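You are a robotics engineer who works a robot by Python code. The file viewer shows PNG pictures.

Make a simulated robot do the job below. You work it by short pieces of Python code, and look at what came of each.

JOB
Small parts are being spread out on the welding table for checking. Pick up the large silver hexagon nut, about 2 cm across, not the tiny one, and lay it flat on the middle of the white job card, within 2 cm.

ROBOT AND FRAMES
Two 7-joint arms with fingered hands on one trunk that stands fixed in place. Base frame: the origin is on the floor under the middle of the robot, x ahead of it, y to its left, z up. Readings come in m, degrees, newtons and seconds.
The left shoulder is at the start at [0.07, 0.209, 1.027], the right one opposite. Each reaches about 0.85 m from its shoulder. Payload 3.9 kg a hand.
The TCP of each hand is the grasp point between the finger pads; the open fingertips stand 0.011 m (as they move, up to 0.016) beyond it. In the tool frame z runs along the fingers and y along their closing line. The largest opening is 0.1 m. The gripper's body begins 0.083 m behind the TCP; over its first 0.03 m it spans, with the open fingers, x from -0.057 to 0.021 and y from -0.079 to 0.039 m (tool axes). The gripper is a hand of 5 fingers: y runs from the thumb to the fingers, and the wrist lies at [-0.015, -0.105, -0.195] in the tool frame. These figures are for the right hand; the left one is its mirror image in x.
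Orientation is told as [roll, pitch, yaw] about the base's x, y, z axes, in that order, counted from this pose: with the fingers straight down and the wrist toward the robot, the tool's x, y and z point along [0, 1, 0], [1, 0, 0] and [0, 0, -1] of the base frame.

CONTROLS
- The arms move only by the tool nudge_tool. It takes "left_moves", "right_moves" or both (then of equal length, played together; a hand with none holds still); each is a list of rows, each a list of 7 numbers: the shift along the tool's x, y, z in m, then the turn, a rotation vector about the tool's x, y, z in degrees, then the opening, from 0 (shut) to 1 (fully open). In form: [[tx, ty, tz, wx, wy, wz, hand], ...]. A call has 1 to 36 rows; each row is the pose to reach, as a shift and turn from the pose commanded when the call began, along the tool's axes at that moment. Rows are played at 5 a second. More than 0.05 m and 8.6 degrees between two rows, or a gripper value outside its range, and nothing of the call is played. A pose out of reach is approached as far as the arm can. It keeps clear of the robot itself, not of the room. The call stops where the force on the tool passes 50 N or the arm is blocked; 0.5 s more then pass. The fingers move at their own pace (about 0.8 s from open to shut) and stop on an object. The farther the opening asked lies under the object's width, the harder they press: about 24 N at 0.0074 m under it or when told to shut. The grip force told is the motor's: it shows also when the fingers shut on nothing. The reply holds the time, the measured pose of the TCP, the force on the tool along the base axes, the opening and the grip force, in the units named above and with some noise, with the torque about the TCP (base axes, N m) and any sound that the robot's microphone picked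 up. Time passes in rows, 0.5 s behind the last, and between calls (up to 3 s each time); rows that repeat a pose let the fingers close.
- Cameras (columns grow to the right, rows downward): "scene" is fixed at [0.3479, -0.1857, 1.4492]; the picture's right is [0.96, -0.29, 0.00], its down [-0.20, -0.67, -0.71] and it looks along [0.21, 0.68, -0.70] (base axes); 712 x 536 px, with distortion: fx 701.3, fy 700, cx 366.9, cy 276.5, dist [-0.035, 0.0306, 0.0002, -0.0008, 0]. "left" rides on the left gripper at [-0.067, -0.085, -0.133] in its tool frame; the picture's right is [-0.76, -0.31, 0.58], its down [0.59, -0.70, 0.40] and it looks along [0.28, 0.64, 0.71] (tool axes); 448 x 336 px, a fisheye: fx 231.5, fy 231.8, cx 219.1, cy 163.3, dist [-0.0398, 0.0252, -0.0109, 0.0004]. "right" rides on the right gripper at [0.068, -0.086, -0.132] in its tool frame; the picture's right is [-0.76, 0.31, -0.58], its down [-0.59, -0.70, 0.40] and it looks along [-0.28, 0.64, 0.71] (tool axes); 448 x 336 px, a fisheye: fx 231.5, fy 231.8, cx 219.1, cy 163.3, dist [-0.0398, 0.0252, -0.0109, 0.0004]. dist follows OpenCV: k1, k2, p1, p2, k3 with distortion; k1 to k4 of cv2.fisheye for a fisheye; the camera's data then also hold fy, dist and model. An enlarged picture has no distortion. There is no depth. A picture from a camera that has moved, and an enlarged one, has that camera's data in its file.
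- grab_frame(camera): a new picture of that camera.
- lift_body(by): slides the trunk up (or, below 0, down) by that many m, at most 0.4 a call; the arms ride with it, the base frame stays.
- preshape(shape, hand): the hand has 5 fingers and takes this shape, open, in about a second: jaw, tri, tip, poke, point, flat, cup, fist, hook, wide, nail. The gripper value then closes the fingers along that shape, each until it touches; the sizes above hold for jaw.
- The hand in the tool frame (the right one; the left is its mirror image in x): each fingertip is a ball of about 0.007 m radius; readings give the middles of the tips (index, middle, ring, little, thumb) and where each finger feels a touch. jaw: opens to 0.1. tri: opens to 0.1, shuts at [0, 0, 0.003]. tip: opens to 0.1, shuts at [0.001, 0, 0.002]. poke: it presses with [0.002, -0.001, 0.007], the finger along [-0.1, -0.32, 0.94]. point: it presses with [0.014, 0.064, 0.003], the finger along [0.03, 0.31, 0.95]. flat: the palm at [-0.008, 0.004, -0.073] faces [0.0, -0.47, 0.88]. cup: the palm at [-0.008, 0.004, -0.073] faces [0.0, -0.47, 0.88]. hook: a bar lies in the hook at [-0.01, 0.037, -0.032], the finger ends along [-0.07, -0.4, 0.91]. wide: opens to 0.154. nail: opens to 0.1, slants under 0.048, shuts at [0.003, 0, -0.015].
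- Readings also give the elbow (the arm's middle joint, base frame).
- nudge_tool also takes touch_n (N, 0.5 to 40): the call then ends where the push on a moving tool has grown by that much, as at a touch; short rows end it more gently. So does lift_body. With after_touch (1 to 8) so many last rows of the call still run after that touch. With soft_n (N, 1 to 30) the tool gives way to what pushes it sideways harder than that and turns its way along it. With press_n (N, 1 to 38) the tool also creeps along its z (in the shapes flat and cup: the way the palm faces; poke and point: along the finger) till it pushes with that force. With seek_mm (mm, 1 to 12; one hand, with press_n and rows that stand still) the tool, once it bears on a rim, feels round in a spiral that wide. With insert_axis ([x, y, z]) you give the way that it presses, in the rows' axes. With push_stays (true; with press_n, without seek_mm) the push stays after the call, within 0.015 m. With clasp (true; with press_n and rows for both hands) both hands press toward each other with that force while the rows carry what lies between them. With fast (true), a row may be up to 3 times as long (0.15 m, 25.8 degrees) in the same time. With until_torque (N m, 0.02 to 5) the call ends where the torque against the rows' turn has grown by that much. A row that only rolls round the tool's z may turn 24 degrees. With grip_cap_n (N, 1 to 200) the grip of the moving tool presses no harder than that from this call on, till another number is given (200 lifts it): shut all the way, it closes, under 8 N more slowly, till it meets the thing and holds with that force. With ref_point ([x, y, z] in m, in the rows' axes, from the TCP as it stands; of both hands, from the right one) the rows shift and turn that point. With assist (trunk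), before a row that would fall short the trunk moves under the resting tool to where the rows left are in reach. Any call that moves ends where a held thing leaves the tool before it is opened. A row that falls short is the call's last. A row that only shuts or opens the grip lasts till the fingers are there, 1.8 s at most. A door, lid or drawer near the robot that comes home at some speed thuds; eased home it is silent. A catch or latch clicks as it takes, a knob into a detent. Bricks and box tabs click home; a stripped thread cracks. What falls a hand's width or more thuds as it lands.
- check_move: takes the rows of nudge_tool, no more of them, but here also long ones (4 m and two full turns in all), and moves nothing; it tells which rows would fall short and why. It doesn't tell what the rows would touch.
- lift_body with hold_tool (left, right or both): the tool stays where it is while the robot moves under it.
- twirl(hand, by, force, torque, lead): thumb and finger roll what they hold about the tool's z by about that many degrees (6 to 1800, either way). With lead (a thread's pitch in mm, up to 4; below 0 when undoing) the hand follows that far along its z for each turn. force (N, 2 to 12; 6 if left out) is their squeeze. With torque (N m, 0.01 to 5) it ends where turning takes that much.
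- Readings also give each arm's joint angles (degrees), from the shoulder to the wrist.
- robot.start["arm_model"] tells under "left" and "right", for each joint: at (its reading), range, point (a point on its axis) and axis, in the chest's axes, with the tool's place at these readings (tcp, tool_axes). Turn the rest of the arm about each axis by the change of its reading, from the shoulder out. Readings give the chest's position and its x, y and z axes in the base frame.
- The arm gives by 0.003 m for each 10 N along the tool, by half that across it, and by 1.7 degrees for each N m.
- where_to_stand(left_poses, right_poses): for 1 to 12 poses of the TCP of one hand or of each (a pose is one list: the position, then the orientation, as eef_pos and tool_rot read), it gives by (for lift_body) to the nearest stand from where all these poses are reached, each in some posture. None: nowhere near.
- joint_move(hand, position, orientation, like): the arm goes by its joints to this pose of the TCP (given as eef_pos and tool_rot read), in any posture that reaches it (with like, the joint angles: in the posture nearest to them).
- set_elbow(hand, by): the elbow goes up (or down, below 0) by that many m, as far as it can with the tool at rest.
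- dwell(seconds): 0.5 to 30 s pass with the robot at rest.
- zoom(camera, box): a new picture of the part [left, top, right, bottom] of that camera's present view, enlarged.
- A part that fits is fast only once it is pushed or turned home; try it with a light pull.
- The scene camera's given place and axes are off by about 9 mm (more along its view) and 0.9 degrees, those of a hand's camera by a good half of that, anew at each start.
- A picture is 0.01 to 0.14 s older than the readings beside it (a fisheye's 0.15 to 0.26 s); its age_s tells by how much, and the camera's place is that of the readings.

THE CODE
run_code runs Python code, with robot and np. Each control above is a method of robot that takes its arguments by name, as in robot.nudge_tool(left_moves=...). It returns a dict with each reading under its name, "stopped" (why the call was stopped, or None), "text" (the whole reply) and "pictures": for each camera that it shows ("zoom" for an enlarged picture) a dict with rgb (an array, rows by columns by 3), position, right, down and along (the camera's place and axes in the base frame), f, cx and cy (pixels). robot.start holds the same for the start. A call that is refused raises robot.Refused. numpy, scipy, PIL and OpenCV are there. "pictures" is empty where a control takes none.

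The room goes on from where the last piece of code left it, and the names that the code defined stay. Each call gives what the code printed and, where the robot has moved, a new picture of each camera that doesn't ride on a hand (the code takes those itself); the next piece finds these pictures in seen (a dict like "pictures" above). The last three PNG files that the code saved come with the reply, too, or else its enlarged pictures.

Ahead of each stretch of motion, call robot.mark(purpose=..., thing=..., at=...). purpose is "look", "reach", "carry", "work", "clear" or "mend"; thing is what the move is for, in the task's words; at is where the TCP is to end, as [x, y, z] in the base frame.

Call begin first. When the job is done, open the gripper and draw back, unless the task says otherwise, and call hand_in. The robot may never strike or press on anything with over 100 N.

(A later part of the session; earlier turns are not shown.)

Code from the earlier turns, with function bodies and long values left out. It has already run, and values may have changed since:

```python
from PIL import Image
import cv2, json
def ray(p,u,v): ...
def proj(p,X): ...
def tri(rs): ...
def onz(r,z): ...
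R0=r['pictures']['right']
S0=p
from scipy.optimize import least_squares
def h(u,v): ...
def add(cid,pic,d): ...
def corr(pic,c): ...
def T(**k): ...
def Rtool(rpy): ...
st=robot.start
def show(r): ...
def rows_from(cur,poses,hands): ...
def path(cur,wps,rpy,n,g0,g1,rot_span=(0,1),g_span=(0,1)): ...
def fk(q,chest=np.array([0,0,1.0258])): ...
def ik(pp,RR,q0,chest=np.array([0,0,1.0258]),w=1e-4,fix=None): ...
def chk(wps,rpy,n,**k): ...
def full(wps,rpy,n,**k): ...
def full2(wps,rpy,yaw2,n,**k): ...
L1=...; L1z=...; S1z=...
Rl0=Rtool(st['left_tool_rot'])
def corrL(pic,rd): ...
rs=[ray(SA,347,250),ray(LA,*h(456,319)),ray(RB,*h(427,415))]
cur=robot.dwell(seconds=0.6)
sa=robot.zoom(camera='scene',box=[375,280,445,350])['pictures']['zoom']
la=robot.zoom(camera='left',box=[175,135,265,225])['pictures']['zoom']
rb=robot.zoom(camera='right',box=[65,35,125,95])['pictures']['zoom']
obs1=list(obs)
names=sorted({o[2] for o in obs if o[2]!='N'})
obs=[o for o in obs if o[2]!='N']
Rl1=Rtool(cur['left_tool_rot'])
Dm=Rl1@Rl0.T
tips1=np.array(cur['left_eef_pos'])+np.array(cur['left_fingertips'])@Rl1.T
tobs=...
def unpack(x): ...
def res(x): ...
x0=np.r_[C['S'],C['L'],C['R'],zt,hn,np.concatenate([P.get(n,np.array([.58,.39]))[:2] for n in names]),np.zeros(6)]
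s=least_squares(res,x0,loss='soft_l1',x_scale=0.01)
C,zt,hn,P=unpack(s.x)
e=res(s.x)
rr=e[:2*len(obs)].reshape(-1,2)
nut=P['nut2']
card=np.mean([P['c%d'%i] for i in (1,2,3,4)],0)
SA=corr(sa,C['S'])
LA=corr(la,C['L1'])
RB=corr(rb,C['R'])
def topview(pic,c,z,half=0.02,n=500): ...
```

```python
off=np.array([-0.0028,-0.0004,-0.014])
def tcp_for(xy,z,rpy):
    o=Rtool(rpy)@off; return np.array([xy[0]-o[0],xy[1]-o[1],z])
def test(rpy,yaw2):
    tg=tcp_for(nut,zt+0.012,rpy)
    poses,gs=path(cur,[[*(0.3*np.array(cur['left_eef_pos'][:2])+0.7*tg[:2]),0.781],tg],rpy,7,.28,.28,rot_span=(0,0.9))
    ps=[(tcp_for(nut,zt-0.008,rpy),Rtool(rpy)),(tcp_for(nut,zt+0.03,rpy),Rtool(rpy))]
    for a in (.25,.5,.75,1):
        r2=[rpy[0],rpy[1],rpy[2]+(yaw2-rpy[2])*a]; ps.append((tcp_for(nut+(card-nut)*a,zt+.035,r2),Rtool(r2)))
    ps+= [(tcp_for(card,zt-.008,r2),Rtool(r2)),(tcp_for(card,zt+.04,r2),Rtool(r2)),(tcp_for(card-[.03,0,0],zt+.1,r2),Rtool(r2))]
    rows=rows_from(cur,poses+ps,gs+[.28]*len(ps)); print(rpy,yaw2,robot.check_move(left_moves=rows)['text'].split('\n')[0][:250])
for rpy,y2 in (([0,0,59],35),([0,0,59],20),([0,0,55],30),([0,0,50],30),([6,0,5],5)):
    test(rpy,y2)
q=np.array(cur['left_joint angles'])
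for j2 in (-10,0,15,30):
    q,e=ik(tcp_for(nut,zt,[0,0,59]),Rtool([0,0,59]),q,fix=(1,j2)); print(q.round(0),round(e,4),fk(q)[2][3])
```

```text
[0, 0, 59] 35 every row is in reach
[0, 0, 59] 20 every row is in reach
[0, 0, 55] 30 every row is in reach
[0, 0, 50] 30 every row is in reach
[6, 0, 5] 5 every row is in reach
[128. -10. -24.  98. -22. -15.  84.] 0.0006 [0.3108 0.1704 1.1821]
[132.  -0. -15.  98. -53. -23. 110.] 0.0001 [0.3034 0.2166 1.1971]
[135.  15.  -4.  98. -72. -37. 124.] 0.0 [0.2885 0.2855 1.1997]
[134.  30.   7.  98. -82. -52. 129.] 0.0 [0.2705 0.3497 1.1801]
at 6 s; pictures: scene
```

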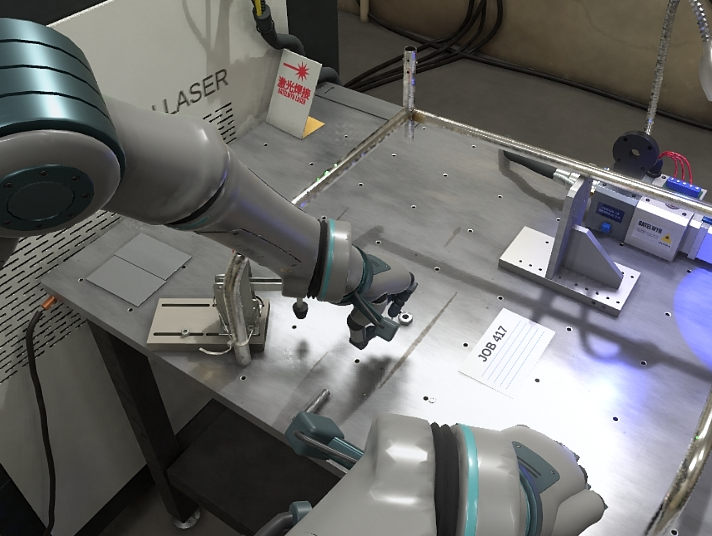

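```python
RPY=[0,0,59]
tg=tcp_for(nut,zt+0.010,RPY)
poses,gs=path(cur,[[*(0.3*np.array(cur['left_eef_pos'][:2])+0.7*tg[:2]),0.779],tg],RPY,7,.28,.28,rot_span=(0,0.95))
rows=rows_from(cur,poses,gs)
robot.mark(purpose='reach',thing='large silver hexagon nut',at=[float(a) for a in tg])
cur=robot.nudge_tool(left_moves=rows); show(cur); print(tg)
def lookL(X,half=45,name='la.png'):
    Lp=corrL(robot.grab_frame(camera='left')['pictures']['left'],cur); uv=proj(Lp,X)[0]
    z=robot.zoom(camera='left',box=[int(uv[0]-half),int(uv[1]-half),int(uv[0]+half),int(uv[1]+half)])['pictures']['zoom']
    return corrL(z,cur)
def lookF(cam,X,half):
    base=corr(S0,C['S']) if cam=='scene' else corr(R0,C['R']); uv=proj(base,X)[0]
    z=robot.zoom(camera=cam,box=[int(uv[0]-half),int(uv[1]-half),int(uv[0]+half),int(uv[1]+half)])['pictures']['zoom']
    return corr(z,C['S' if cam=='scene' else 'R'])
def save(pic,name,pts=()):
    im=pic['rgb'].copy(); k=2 if im.shape[1]<500 else 1
    im=np.array(Image.fromarray(im).resize((im.shape[1]*k,im.shape[0]*k),Image.BICUBIC))
    for X in pts:
        uv=(proj(pic,X)[0]+.5)*k-.5; cv2.drawMarker(im,(int(round(uv[0])),int(round(uv[1]))),(0,255,0),cv2.MARKER_CROSS,14,1)
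    Image.fromarray(im).save(name)
def tipsW(): return np.array(cur['left_eef_pos'])+np.array(cur['left_fingertips'])@Rtool(cur['left_tool_rot']).T
LA=lookL(nut);SA=lookF('scene',nut,35);RB=lookF('right',nut,25);tw=tipsW();print(tw[[0,4]],tw[[0,4]].mean(0))
for pic,n in((LA,'la.png'),(SA,'sa.png'),(RB,'rb.png')): save(pic,n,[nut,tw[0],tw[4]])
```

```text
stopped None
clock 8.8
left_eef_pos [0.5752, 0.3885, 0.7574]
left_tool_rot [0.2, -0.2, 59.1]
left_force [0.7, 0.9, -0.4]
left_opening 0.0271
left_grasp_force 0.1
left_fingertips [[-0.0021, 0.0211, -0.0126], [0.0093, -0.0117, -0.0323], [0.0235, -0.0162, -0.041], [0.0332, -0.0155, -0.0484], [-0.0031, -0.0219, -0.015]]
left_joint angles [133.8, 2.9, -13.3, 98.3, -56.7, -25.8, 113.0]
left_elbow [0.3014, 0.2278, 1.204]
chest position [-0.0, 0.0003, 1.0259]
  | left_wrist_torque: [0.0, -0.01, 0.02]
  | left joints allow a turn about the tool's z of: [170.0, -90.0]
[0.5749 0.3887 0.7582]
[[0.5879 0.4055 0.7701]
 [0.5666 0.368  0.7723]] [0.5772 0.3868 0.7712]
at 9 s; pictures: scene, la.png, sa.png, rb.png
```

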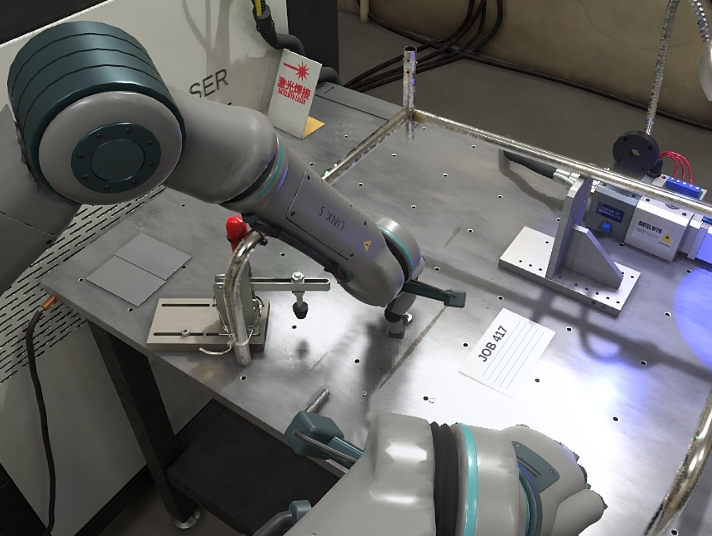

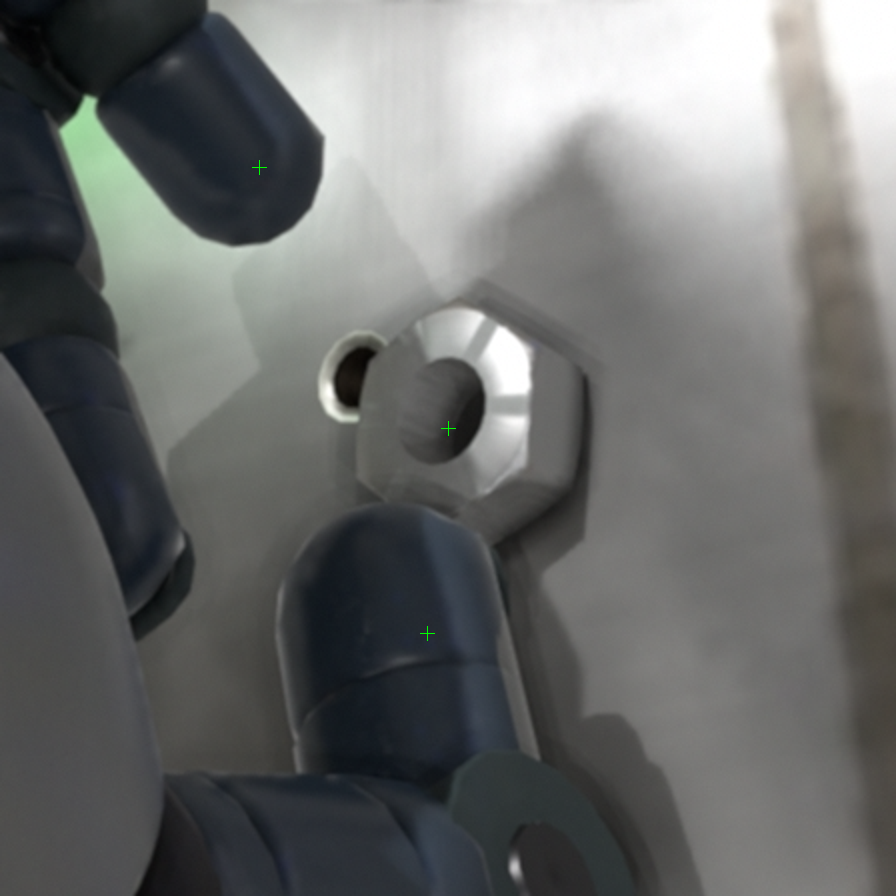

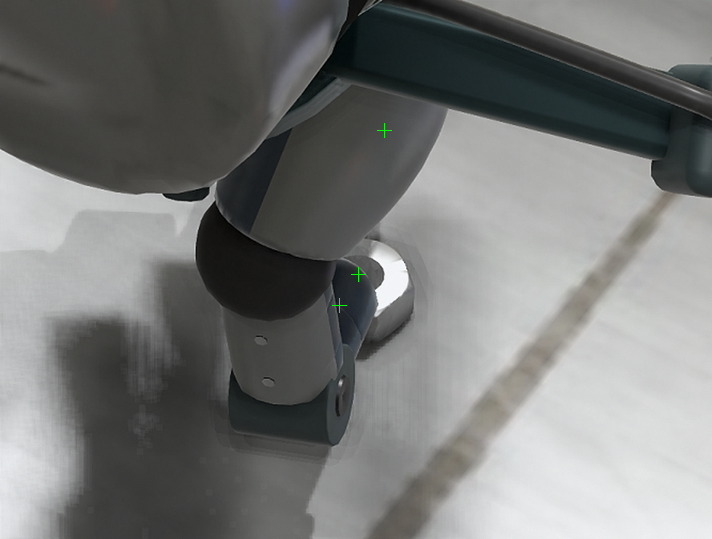

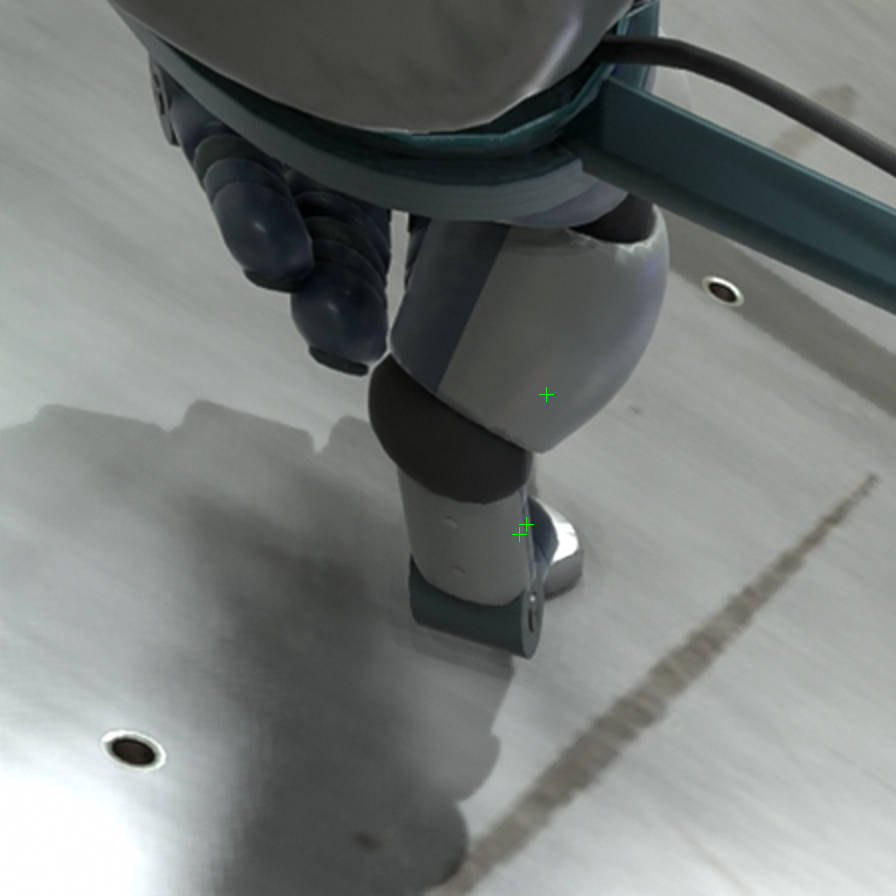

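```python
nh=onz(ray(LA,*h(441,410)),zt+hn); Rm=Rtool(cur['left_tool_rot'])
d=(nh-tw[[0,4]].mean(0))@Rm; print(nh,d)
dx,dy=float(np.clip(d[0]-0.001,-.0015,.0015)),float(np.clip(d[1],-.0015,.0015))
robot.mark(purpose='reach',thing='large silver hexagon nut',at=[float(a) for a in tcp_for(nh,zt-0.007,RPY)])
cur=robot.nudge_tool(left_moves=[[dx,dy,0.004,0,0,0,.28]]+[[dx,dy,0.008,0,0,0,.28]]*5,press_n=3); show(cur)
zc_=cur['left_eef_pos'][2]
if cur['left_force'][2]>1.5 and zc_<zt-0.002:
    robot.mark(purpose='work',thing='large silver hexagon nut',at=[float(a) for a in cur['left_eef_pos']])
    cur=robot.nudge_tool(left_moves=[[0,0,0,0,0,0,0]]*5,press_n=3,grip_cap_n=5); show(cur)
LA=lookL(nut);RB=lookF('right',nut,20);tw=tipsW()
save(LA,'la.png',[nut]);save(RB,'rb.png',[nut])
```

```text
[0.578  0.3883 0.7565] [0.0001 0.0017 0.0147]
stopped None
clock 10.4
left_eef_pos [0.5775, 0.3909, 0.744]
left_tool_rot [0.1, -0.3, 59.1]
left_force [-0.8, 0.9, 1.9]
left_opening 0.0285
left_grasp_force 0.1
left_fingertips [[-0.0028, 0.0212, -0.0139], [0.0093, -0.0117, -0.0323], [0.0235, -0.0162, -0.041], [0.0332, -0.0155, -0.0484], [-0.0031, -0.0219, -0.015]]
left_joint angles [131.2, 1.8, -14.1, 97.3, -57.4, -23.9, 114.2]
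left_elbow [0.3038, 0.2238, 1.1941]
chest position [-0.0002, -0.0, 1.0259]
  | left_mean force: [-0.02, 0.27, 1.61]
  | left_wrist_torque: [0.01, -0.01, 0.01]
  | left_touch: [[-0.006, 0.0214, -0.0058], -, -, -, -]
  | left joints allow a turn about the tool's z of: [170.0, -90.0]
stopped None
clock 13.0
left_eef_pos [0.5769, 0.3905, 0.7435]
left_tool_rot [0.1, -0.3, 59.1]
left_force [0.1, -0.1, 2.1]
left_opening 0.011
left_grasp_force 5.0
left_fingertips [[-0.0038, 0.0132, -0.0149], [0.0072, -0.0143, -0.0472], [0.0231, -0.0197, -0.0536], [0.0321, -0.0166, -0.0604], [-0.0033, -0.0142, -0.0152]]
left_joint angles [131.2, 1.8, -14.1, 97.2, -57.3, -23.8, 114.1]
left_elbow [0.3073, 0.2244, 1.1966]
chest position [-0.0003, -0.0001, 1.0259]
  | left_mean force: [0.08, 0.05, 3.2]
  | left_wrist_torque: [0.01, -0.01, 0.01]
  | left_touch: [[-0.0042, 0.0091, -0.0132], -, -, -, [-0.0022, -0.0086, -0.0119]]
  | left joints allow a turn about the tool's z of: [170.0, -90.0]
at 13 s; pictures: scene, la.png, rb.png
```

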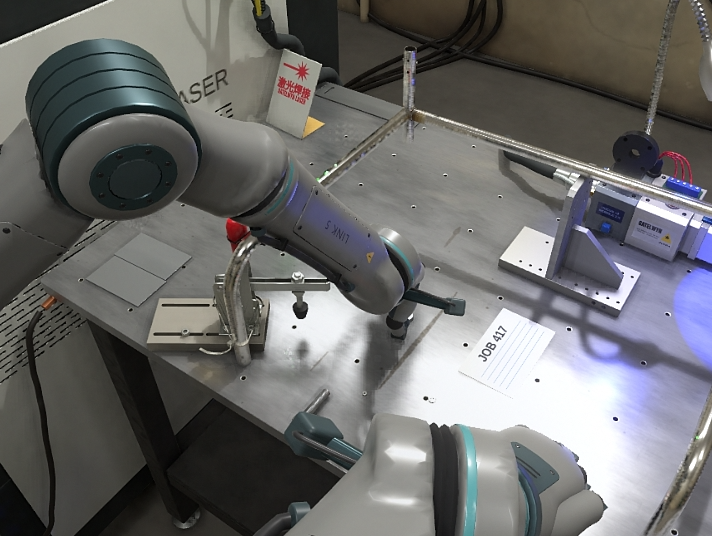

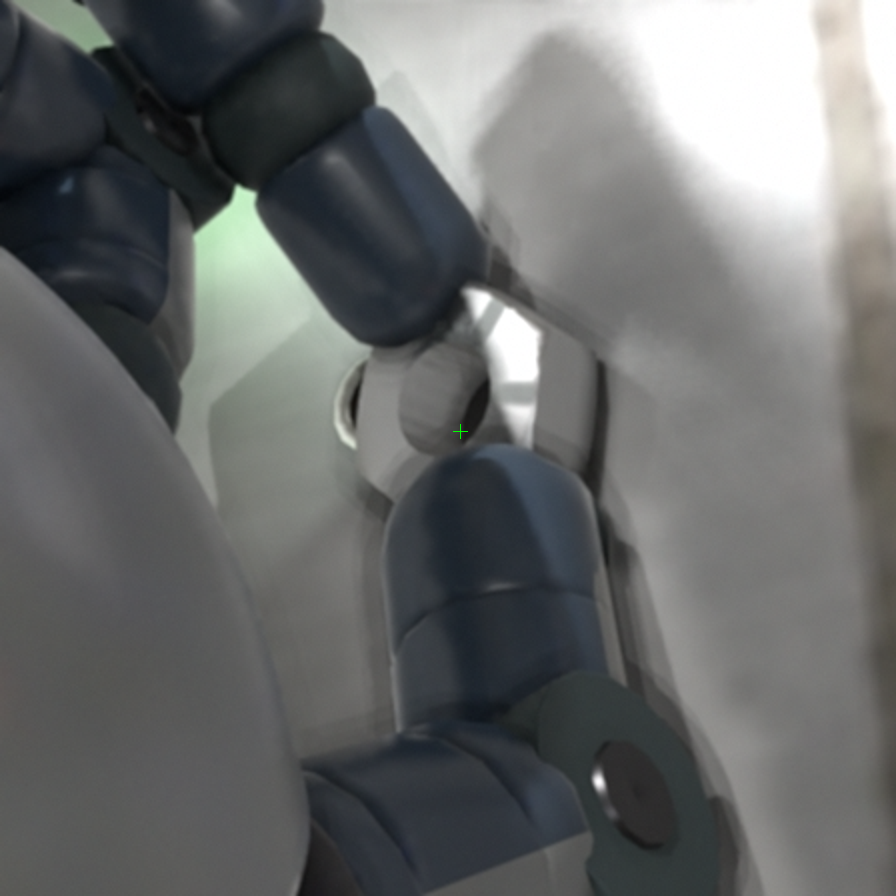

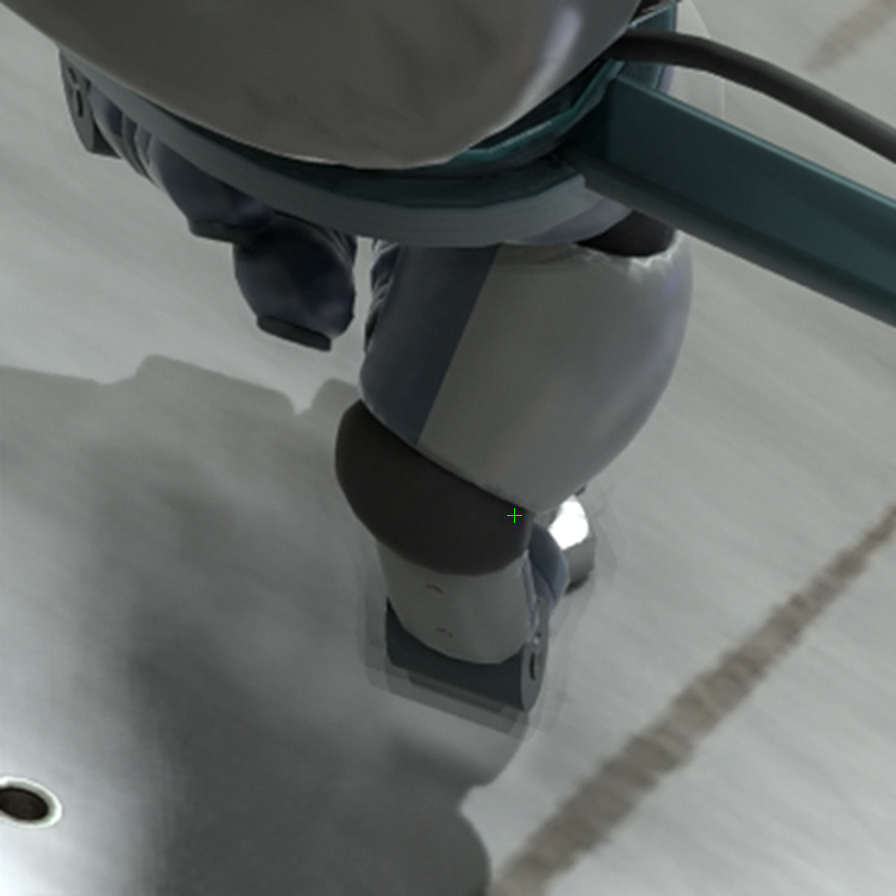

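```python
zg=cur['left_eef_pos'][2]; p0=np.array(cur['left_eef_pos']); Rg=Rtool(cur['left_tool_rot'])
off=np.array([-0.0032,0.0,-0.011])
RP2=[0,0,38]; goal=np.array([0.685,0.300])
tg=tcp_for(goal,zg+0.013,RP2)
lift=[(p0+[0,0,0.008*k],Rg) for k in (1,2,3)]
c2={'left_eef_pos':lift[-1][0],'left_tool_rot':cur['left_tool_rot']}
mid=lambda a,z:[*(p0[:2]+(tg[:2]-p0[:2])*a),z]
poses,gs=path(c2,[mid(.06,zg+.036),mid(.5,zg+.045),mid(.93,zg+.032),tg],RP2,10,0,0,rot_span=(0.05,0.9))
rows=rows_from(cur,lift+poses,[0]*3+gs)
t=robot.check_move(left_moves=rows)['text'];print(t)
if t.startswith('every row'):
    robot.mark(purpose='carry',thing='large silver hexagon nut',at=[float(a) for a in tg])
    cur=robot.nudge_tool(left_moves=rows); show(cur)
    held=np.array(cur['left_eef_pos'])+Rtool(cur['left_tool_rot'])@np.array([-0.0032,0,-0.015])
    LA=lookL(held,80);SA=lookF('scene',card,65);RB=lookF('right',card,32)
    for pic,n in((LA,'la.png'),(SA,'sa.png'),(RB,'rb.png')): save(pic,n,[held,card])
```

```text
every row is in reach
left fingertips at the last pose, as now bent (base frame): [[0.695, 0.307, 0.77], [0.666, 0.299, 0.802], [0.654, 0.309, 0.808], [0.65, 0.317, 0.815], [0.674, 0.291, 0.77]]
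stopped None
clock 16.0
left_eef_pos [0.6838, 0.3019, 0.7549]
left_tool_rot [0.0, 0.2, 37.9]
left_force [-0.2, 0.5, 0.4]
left_opening 0.0107
left_grasp_force 4.8
left_fingertips [[-0.0038, 0.0132, -0.0149], [0.0072, -0.0143, -0.0472], [0.0231, -0.0197, -0.0536], [0.0321, -0.0166, -0.0604], [-0.0033, -0.0142, -0.0152]]
left_joint angles [123.1, 7.4, 1.8, 76.3, -54.2, -31.2, 91.3]
left_elbow [0.3261, 0.2432, 1.1584]
chest position [0.0002, 0.0001, 1.0263]
  | left_wrist_torque: [-0.03, 0.01, 0.01]
  | left_touch: [[-0.0045, 0.0081, -0.0144], -, -, -, [-0.0023, -0.0076, -0.0117]]
  | left joints allow a turn about the tool's z of: [100.0, -60.0]
at 16 s; pictures: scene, la.png, sa.png, rb.png
```

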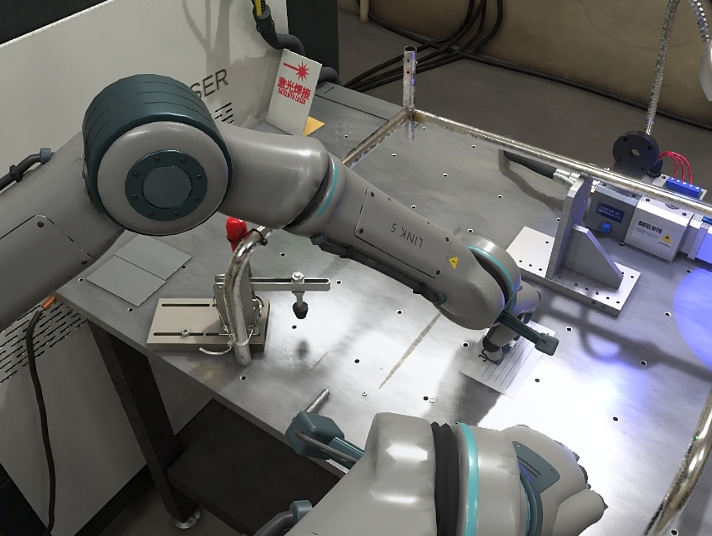

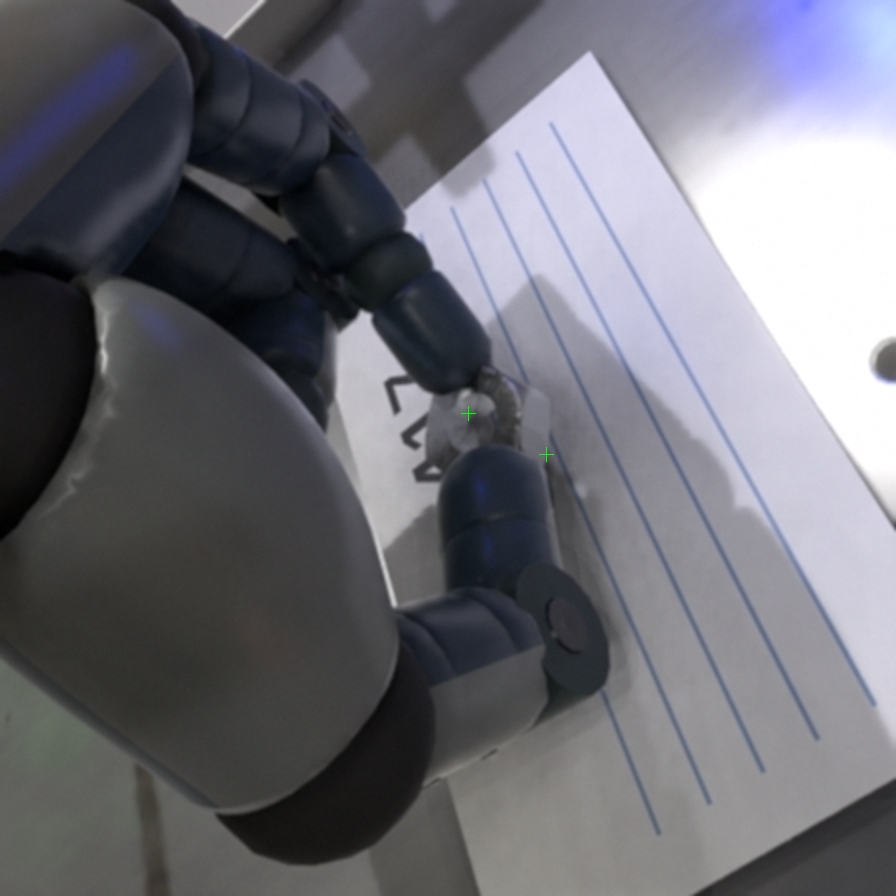

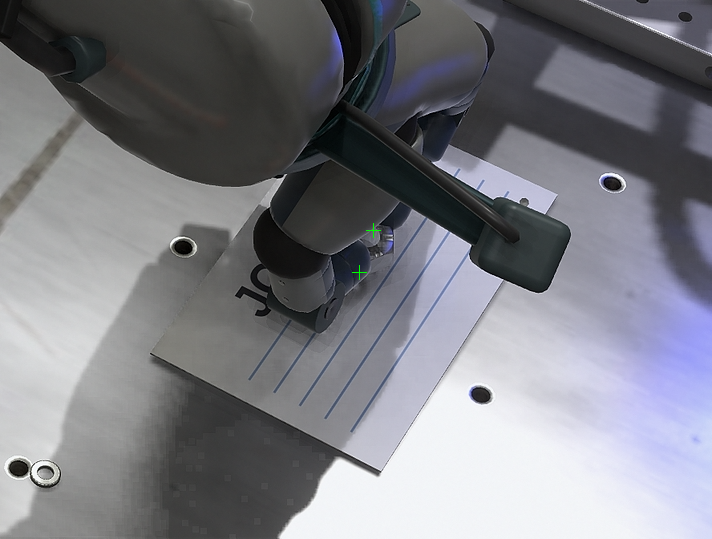

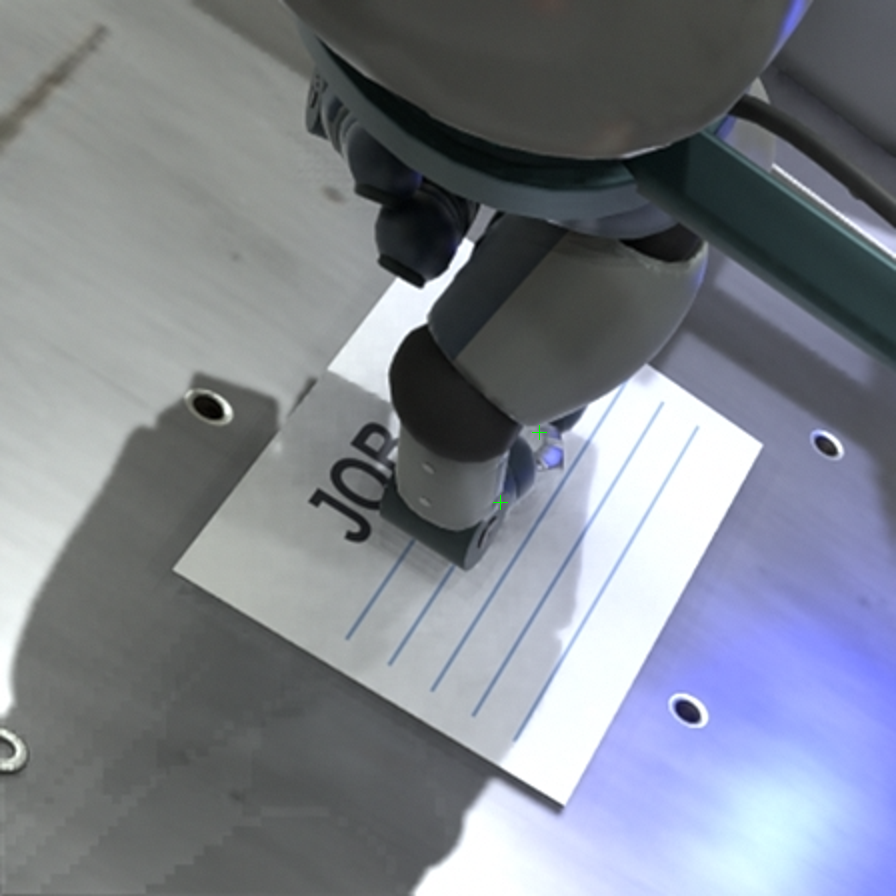

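```python
tg=tcp_for(goal,zg+0.0005,RP2)
d=(tg-np.array(cur['left_eef_pos']))@Rtool(cur['left_tool_rot']);print(d)
rows=[[float(d[0]*min(1,2*a)),float(d[1]*min(1,2*a)),float(d[2]*a),0,0,0,0] for a in (.35,.62,.82,.94,1)]
robot.mark(purpose='carry',thing='large silver hexagon nut',at=[float(a) for a in tg])
cur=robot.nudge_tool(left_moves=rows,touch_n=2); show(cur)
held=np.array(cur['left_eef_pos'])+Rtool(cur['left_tool_rot'])@np.array([-0.0032,0,-0.015])
LA=lookL(held,40);save(LA,'la.png',[held,card])
```

```text
[ 0.001  -0.0002  0.0109]
stopped stopped in row 5 (left hand): the force on the tool changed by as much as was asked; the commanded pose now lies on the row's line, as far along as the tool got
clock 17.5
left_eef_pos [0.6812, 0.3037, 0.7471]
left_tool_rot [0.0, 0.2, 37.9]
left_force [-0.7, -0.3, 0.0]
left_opening 0.0108
left_grasp_force 5.2
left_fingertips [[-0.0038, 0.0132, -0.0149], [0.0072, -0.0143, -0.0472], [0.0231, -0.0197, -0.0536], [0.0321, -0.0166, -0.0604], [-0.0033, -0.0142, -0.0152]]
left_joint angles [122.1, 6.9, 1.0, 76.2, -54.7, -30.0, 91.9]
left_elbow [0.3266, 0.2438, 1.1539]
chest position [-0.0001, -0.0, 1.0263]
  | left_wrist_torque: [-0.01, -0.01, 0.02]
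  | left_touch: [[-0.0042, 0.0085, -0.014], -, -, -, [-0.0021, -0.0084, -0.0116]]
  | left joints allow a turn about the tool's z of: [100.0, -60.0]
  | stopped in row 5 (left hand): the force on the tool changed by as much as was asked; the commanded pose now lies on the row's line, as far along as the tool got
at 18 s; pictures: scene, la.png
```

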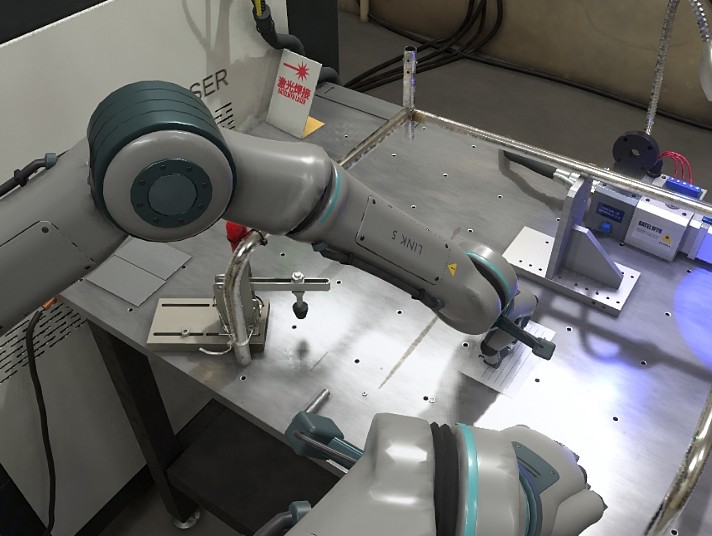

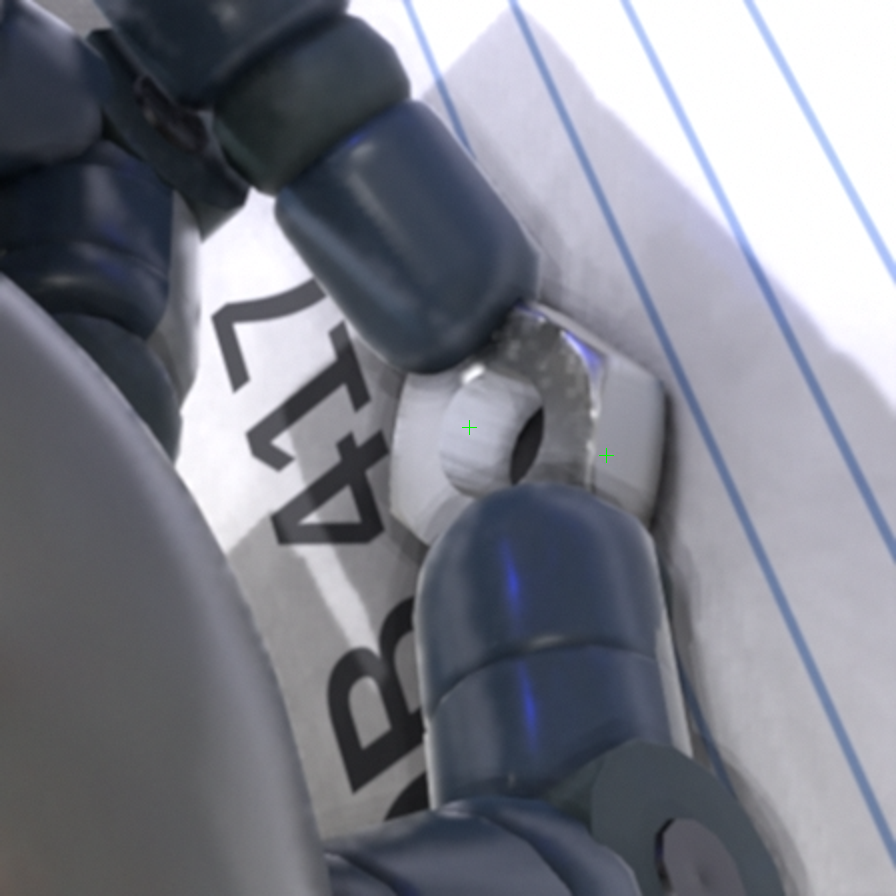

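```python
p0=np.array(cur['left_eef_pos']); Rg=Rtool(cur['left_tool_rot'])
endp=np.array([0.648,0.305,0.875])
pre=[(p0,Rg),(p0,Rg),(p0+[0,0,0.0005],Rg),(p0+[0,0,0.006],Rg),(p0+[0,0,0.018],Rg)]
c2={'left_eef_pos':pre[-1][0],'left_tool_rot':cur['left_tool_rot']}
poses,gs=path(c2,[p0+[-0.004,0,0.055],endp],cur['left_tool_rot'],6,.3,.6)
rows=rows_from(cur,pre+poses,[.28,.28,.28,.28,.3]+gs)
t=robot.check_move(left_moves=rows)['text'];print(t)
if t.startswith('every row'):
    robot.mark(purpose='clear',thing='large silver hexagon nut',at=[float(a) for a in endp])
    cur=robot.nudge_tool(left_moves=rows); show(cur)
    LA=lookL(card,60);SA=lookF('scene',card,65);RB=lookF('right',card,32)
    for pic,n in((LA,'la.png'),(SA,'sa.png'),(RB,'rb.png')): save(pic,n,[card])
```

```text
every row is in reach
left fingertips at the last pose, as now bent (base frame): [[0.662, 0.309, 0.889], [0.632, 0.301, 0.921], [0.62, 0.31, 0.927], [0.616, 0.319, 0.934], [0.64, 0.293, 0.889]]
stopped None
clock 20.8
left_eef_pos [0.6479, 0.3041, 0.8747]
left_tool_rot [-0.1, 0.1, 37.9]
left_force [-0.4, 0.0, -0.6]
left_opening 0.0591
left_grasp_force 0.1
left_fingertips [[0.0003, 0.037, -0.0063], [0.0082, -0.0123, -0.0325], [0.0241, -0.0167, -0.0412], [0.0331, -0.0152, -0.0488], [0.0004, -0.0377, -0.0067]]
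left_joint angles [143.3, 11.2, 3.4, 88.5, -47.6, -40.2, 84.9]
left_elbow [0.2651, 0.2652, 1.2353]
chest position [-0.0, 0.0012, 1.0275]
  | left_wrist_torque: [0.03, 0.01, -0.03]
  | left joints allow a turn about the tool's z of: [120.0, -80.0]
at 21 s; pictures: scene, la.png, sa.png, rb.png
```

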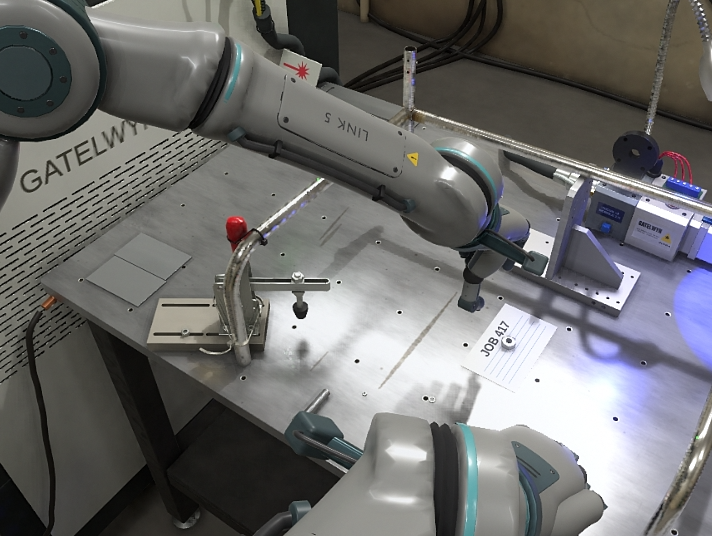

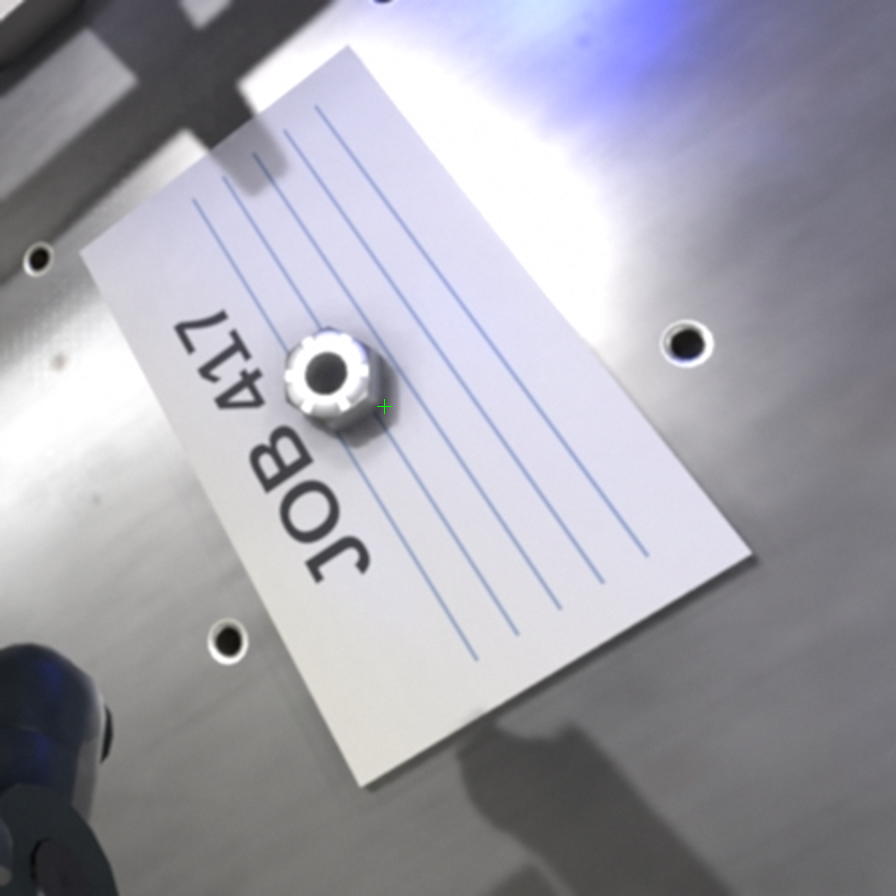

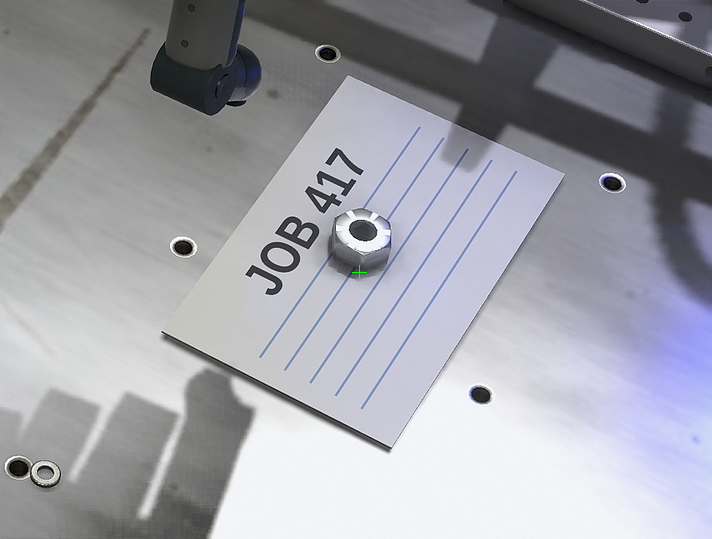

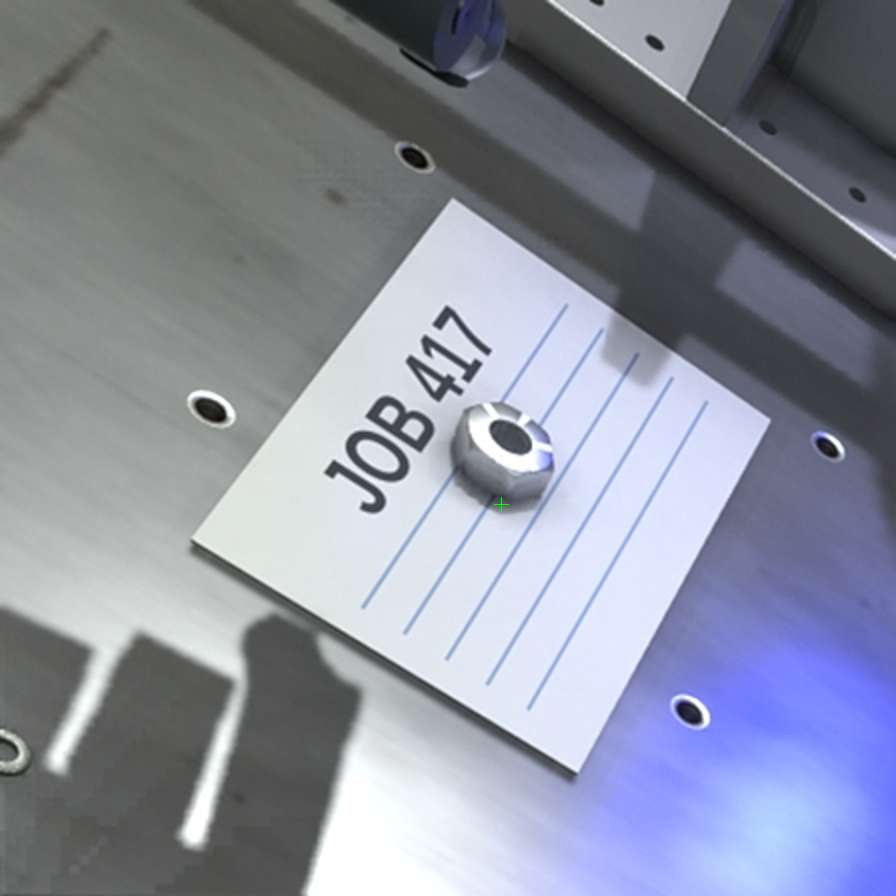

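```python
cs=[tri([ray(SA,*a),ray(LA,*h(*b)),ray(RB,*h(*c))])[0] for a,b,c in (((348,75),(80,253),(453,198)),((565,175),(348,45),(771,420)),((390,448),(752,551),(576,772)),((161,331),(362,786),(192,539)))]
cm=np.mean(cs,0); nt=tri([ray(SA,363,231),ray(LA,*h(326,373)),ray(RB,*h(510,436))])
print(cm,nt,'nut off middle',np.linalg.norm((nt[0]-cm)[:2]),'top above card',nt[0][2]-cm[2],'card shift',np.linalg.norm((cm-card)[:2]))
ang=lambda v:np.degrees(np.arctan2(v[1],v[0]))
print('card turn',ang(cs[0]-cs[3])-ang(P['c1']-P['c4']))
```

```text
[0.6902 0.3058 0.7507] (array([0.6884, 0.3082, 0.7585]), [0.0002, 0.0, 0.0002]) nut off middle 0.0030400035427452 top above card 0.0077854008336512015 card shift 0.00795947969233493
card turn -0.09164570545199524
at 21 s; pictures: none, as the robot has not moved
```

Request:
hand_in()

```text
Handed in.
```

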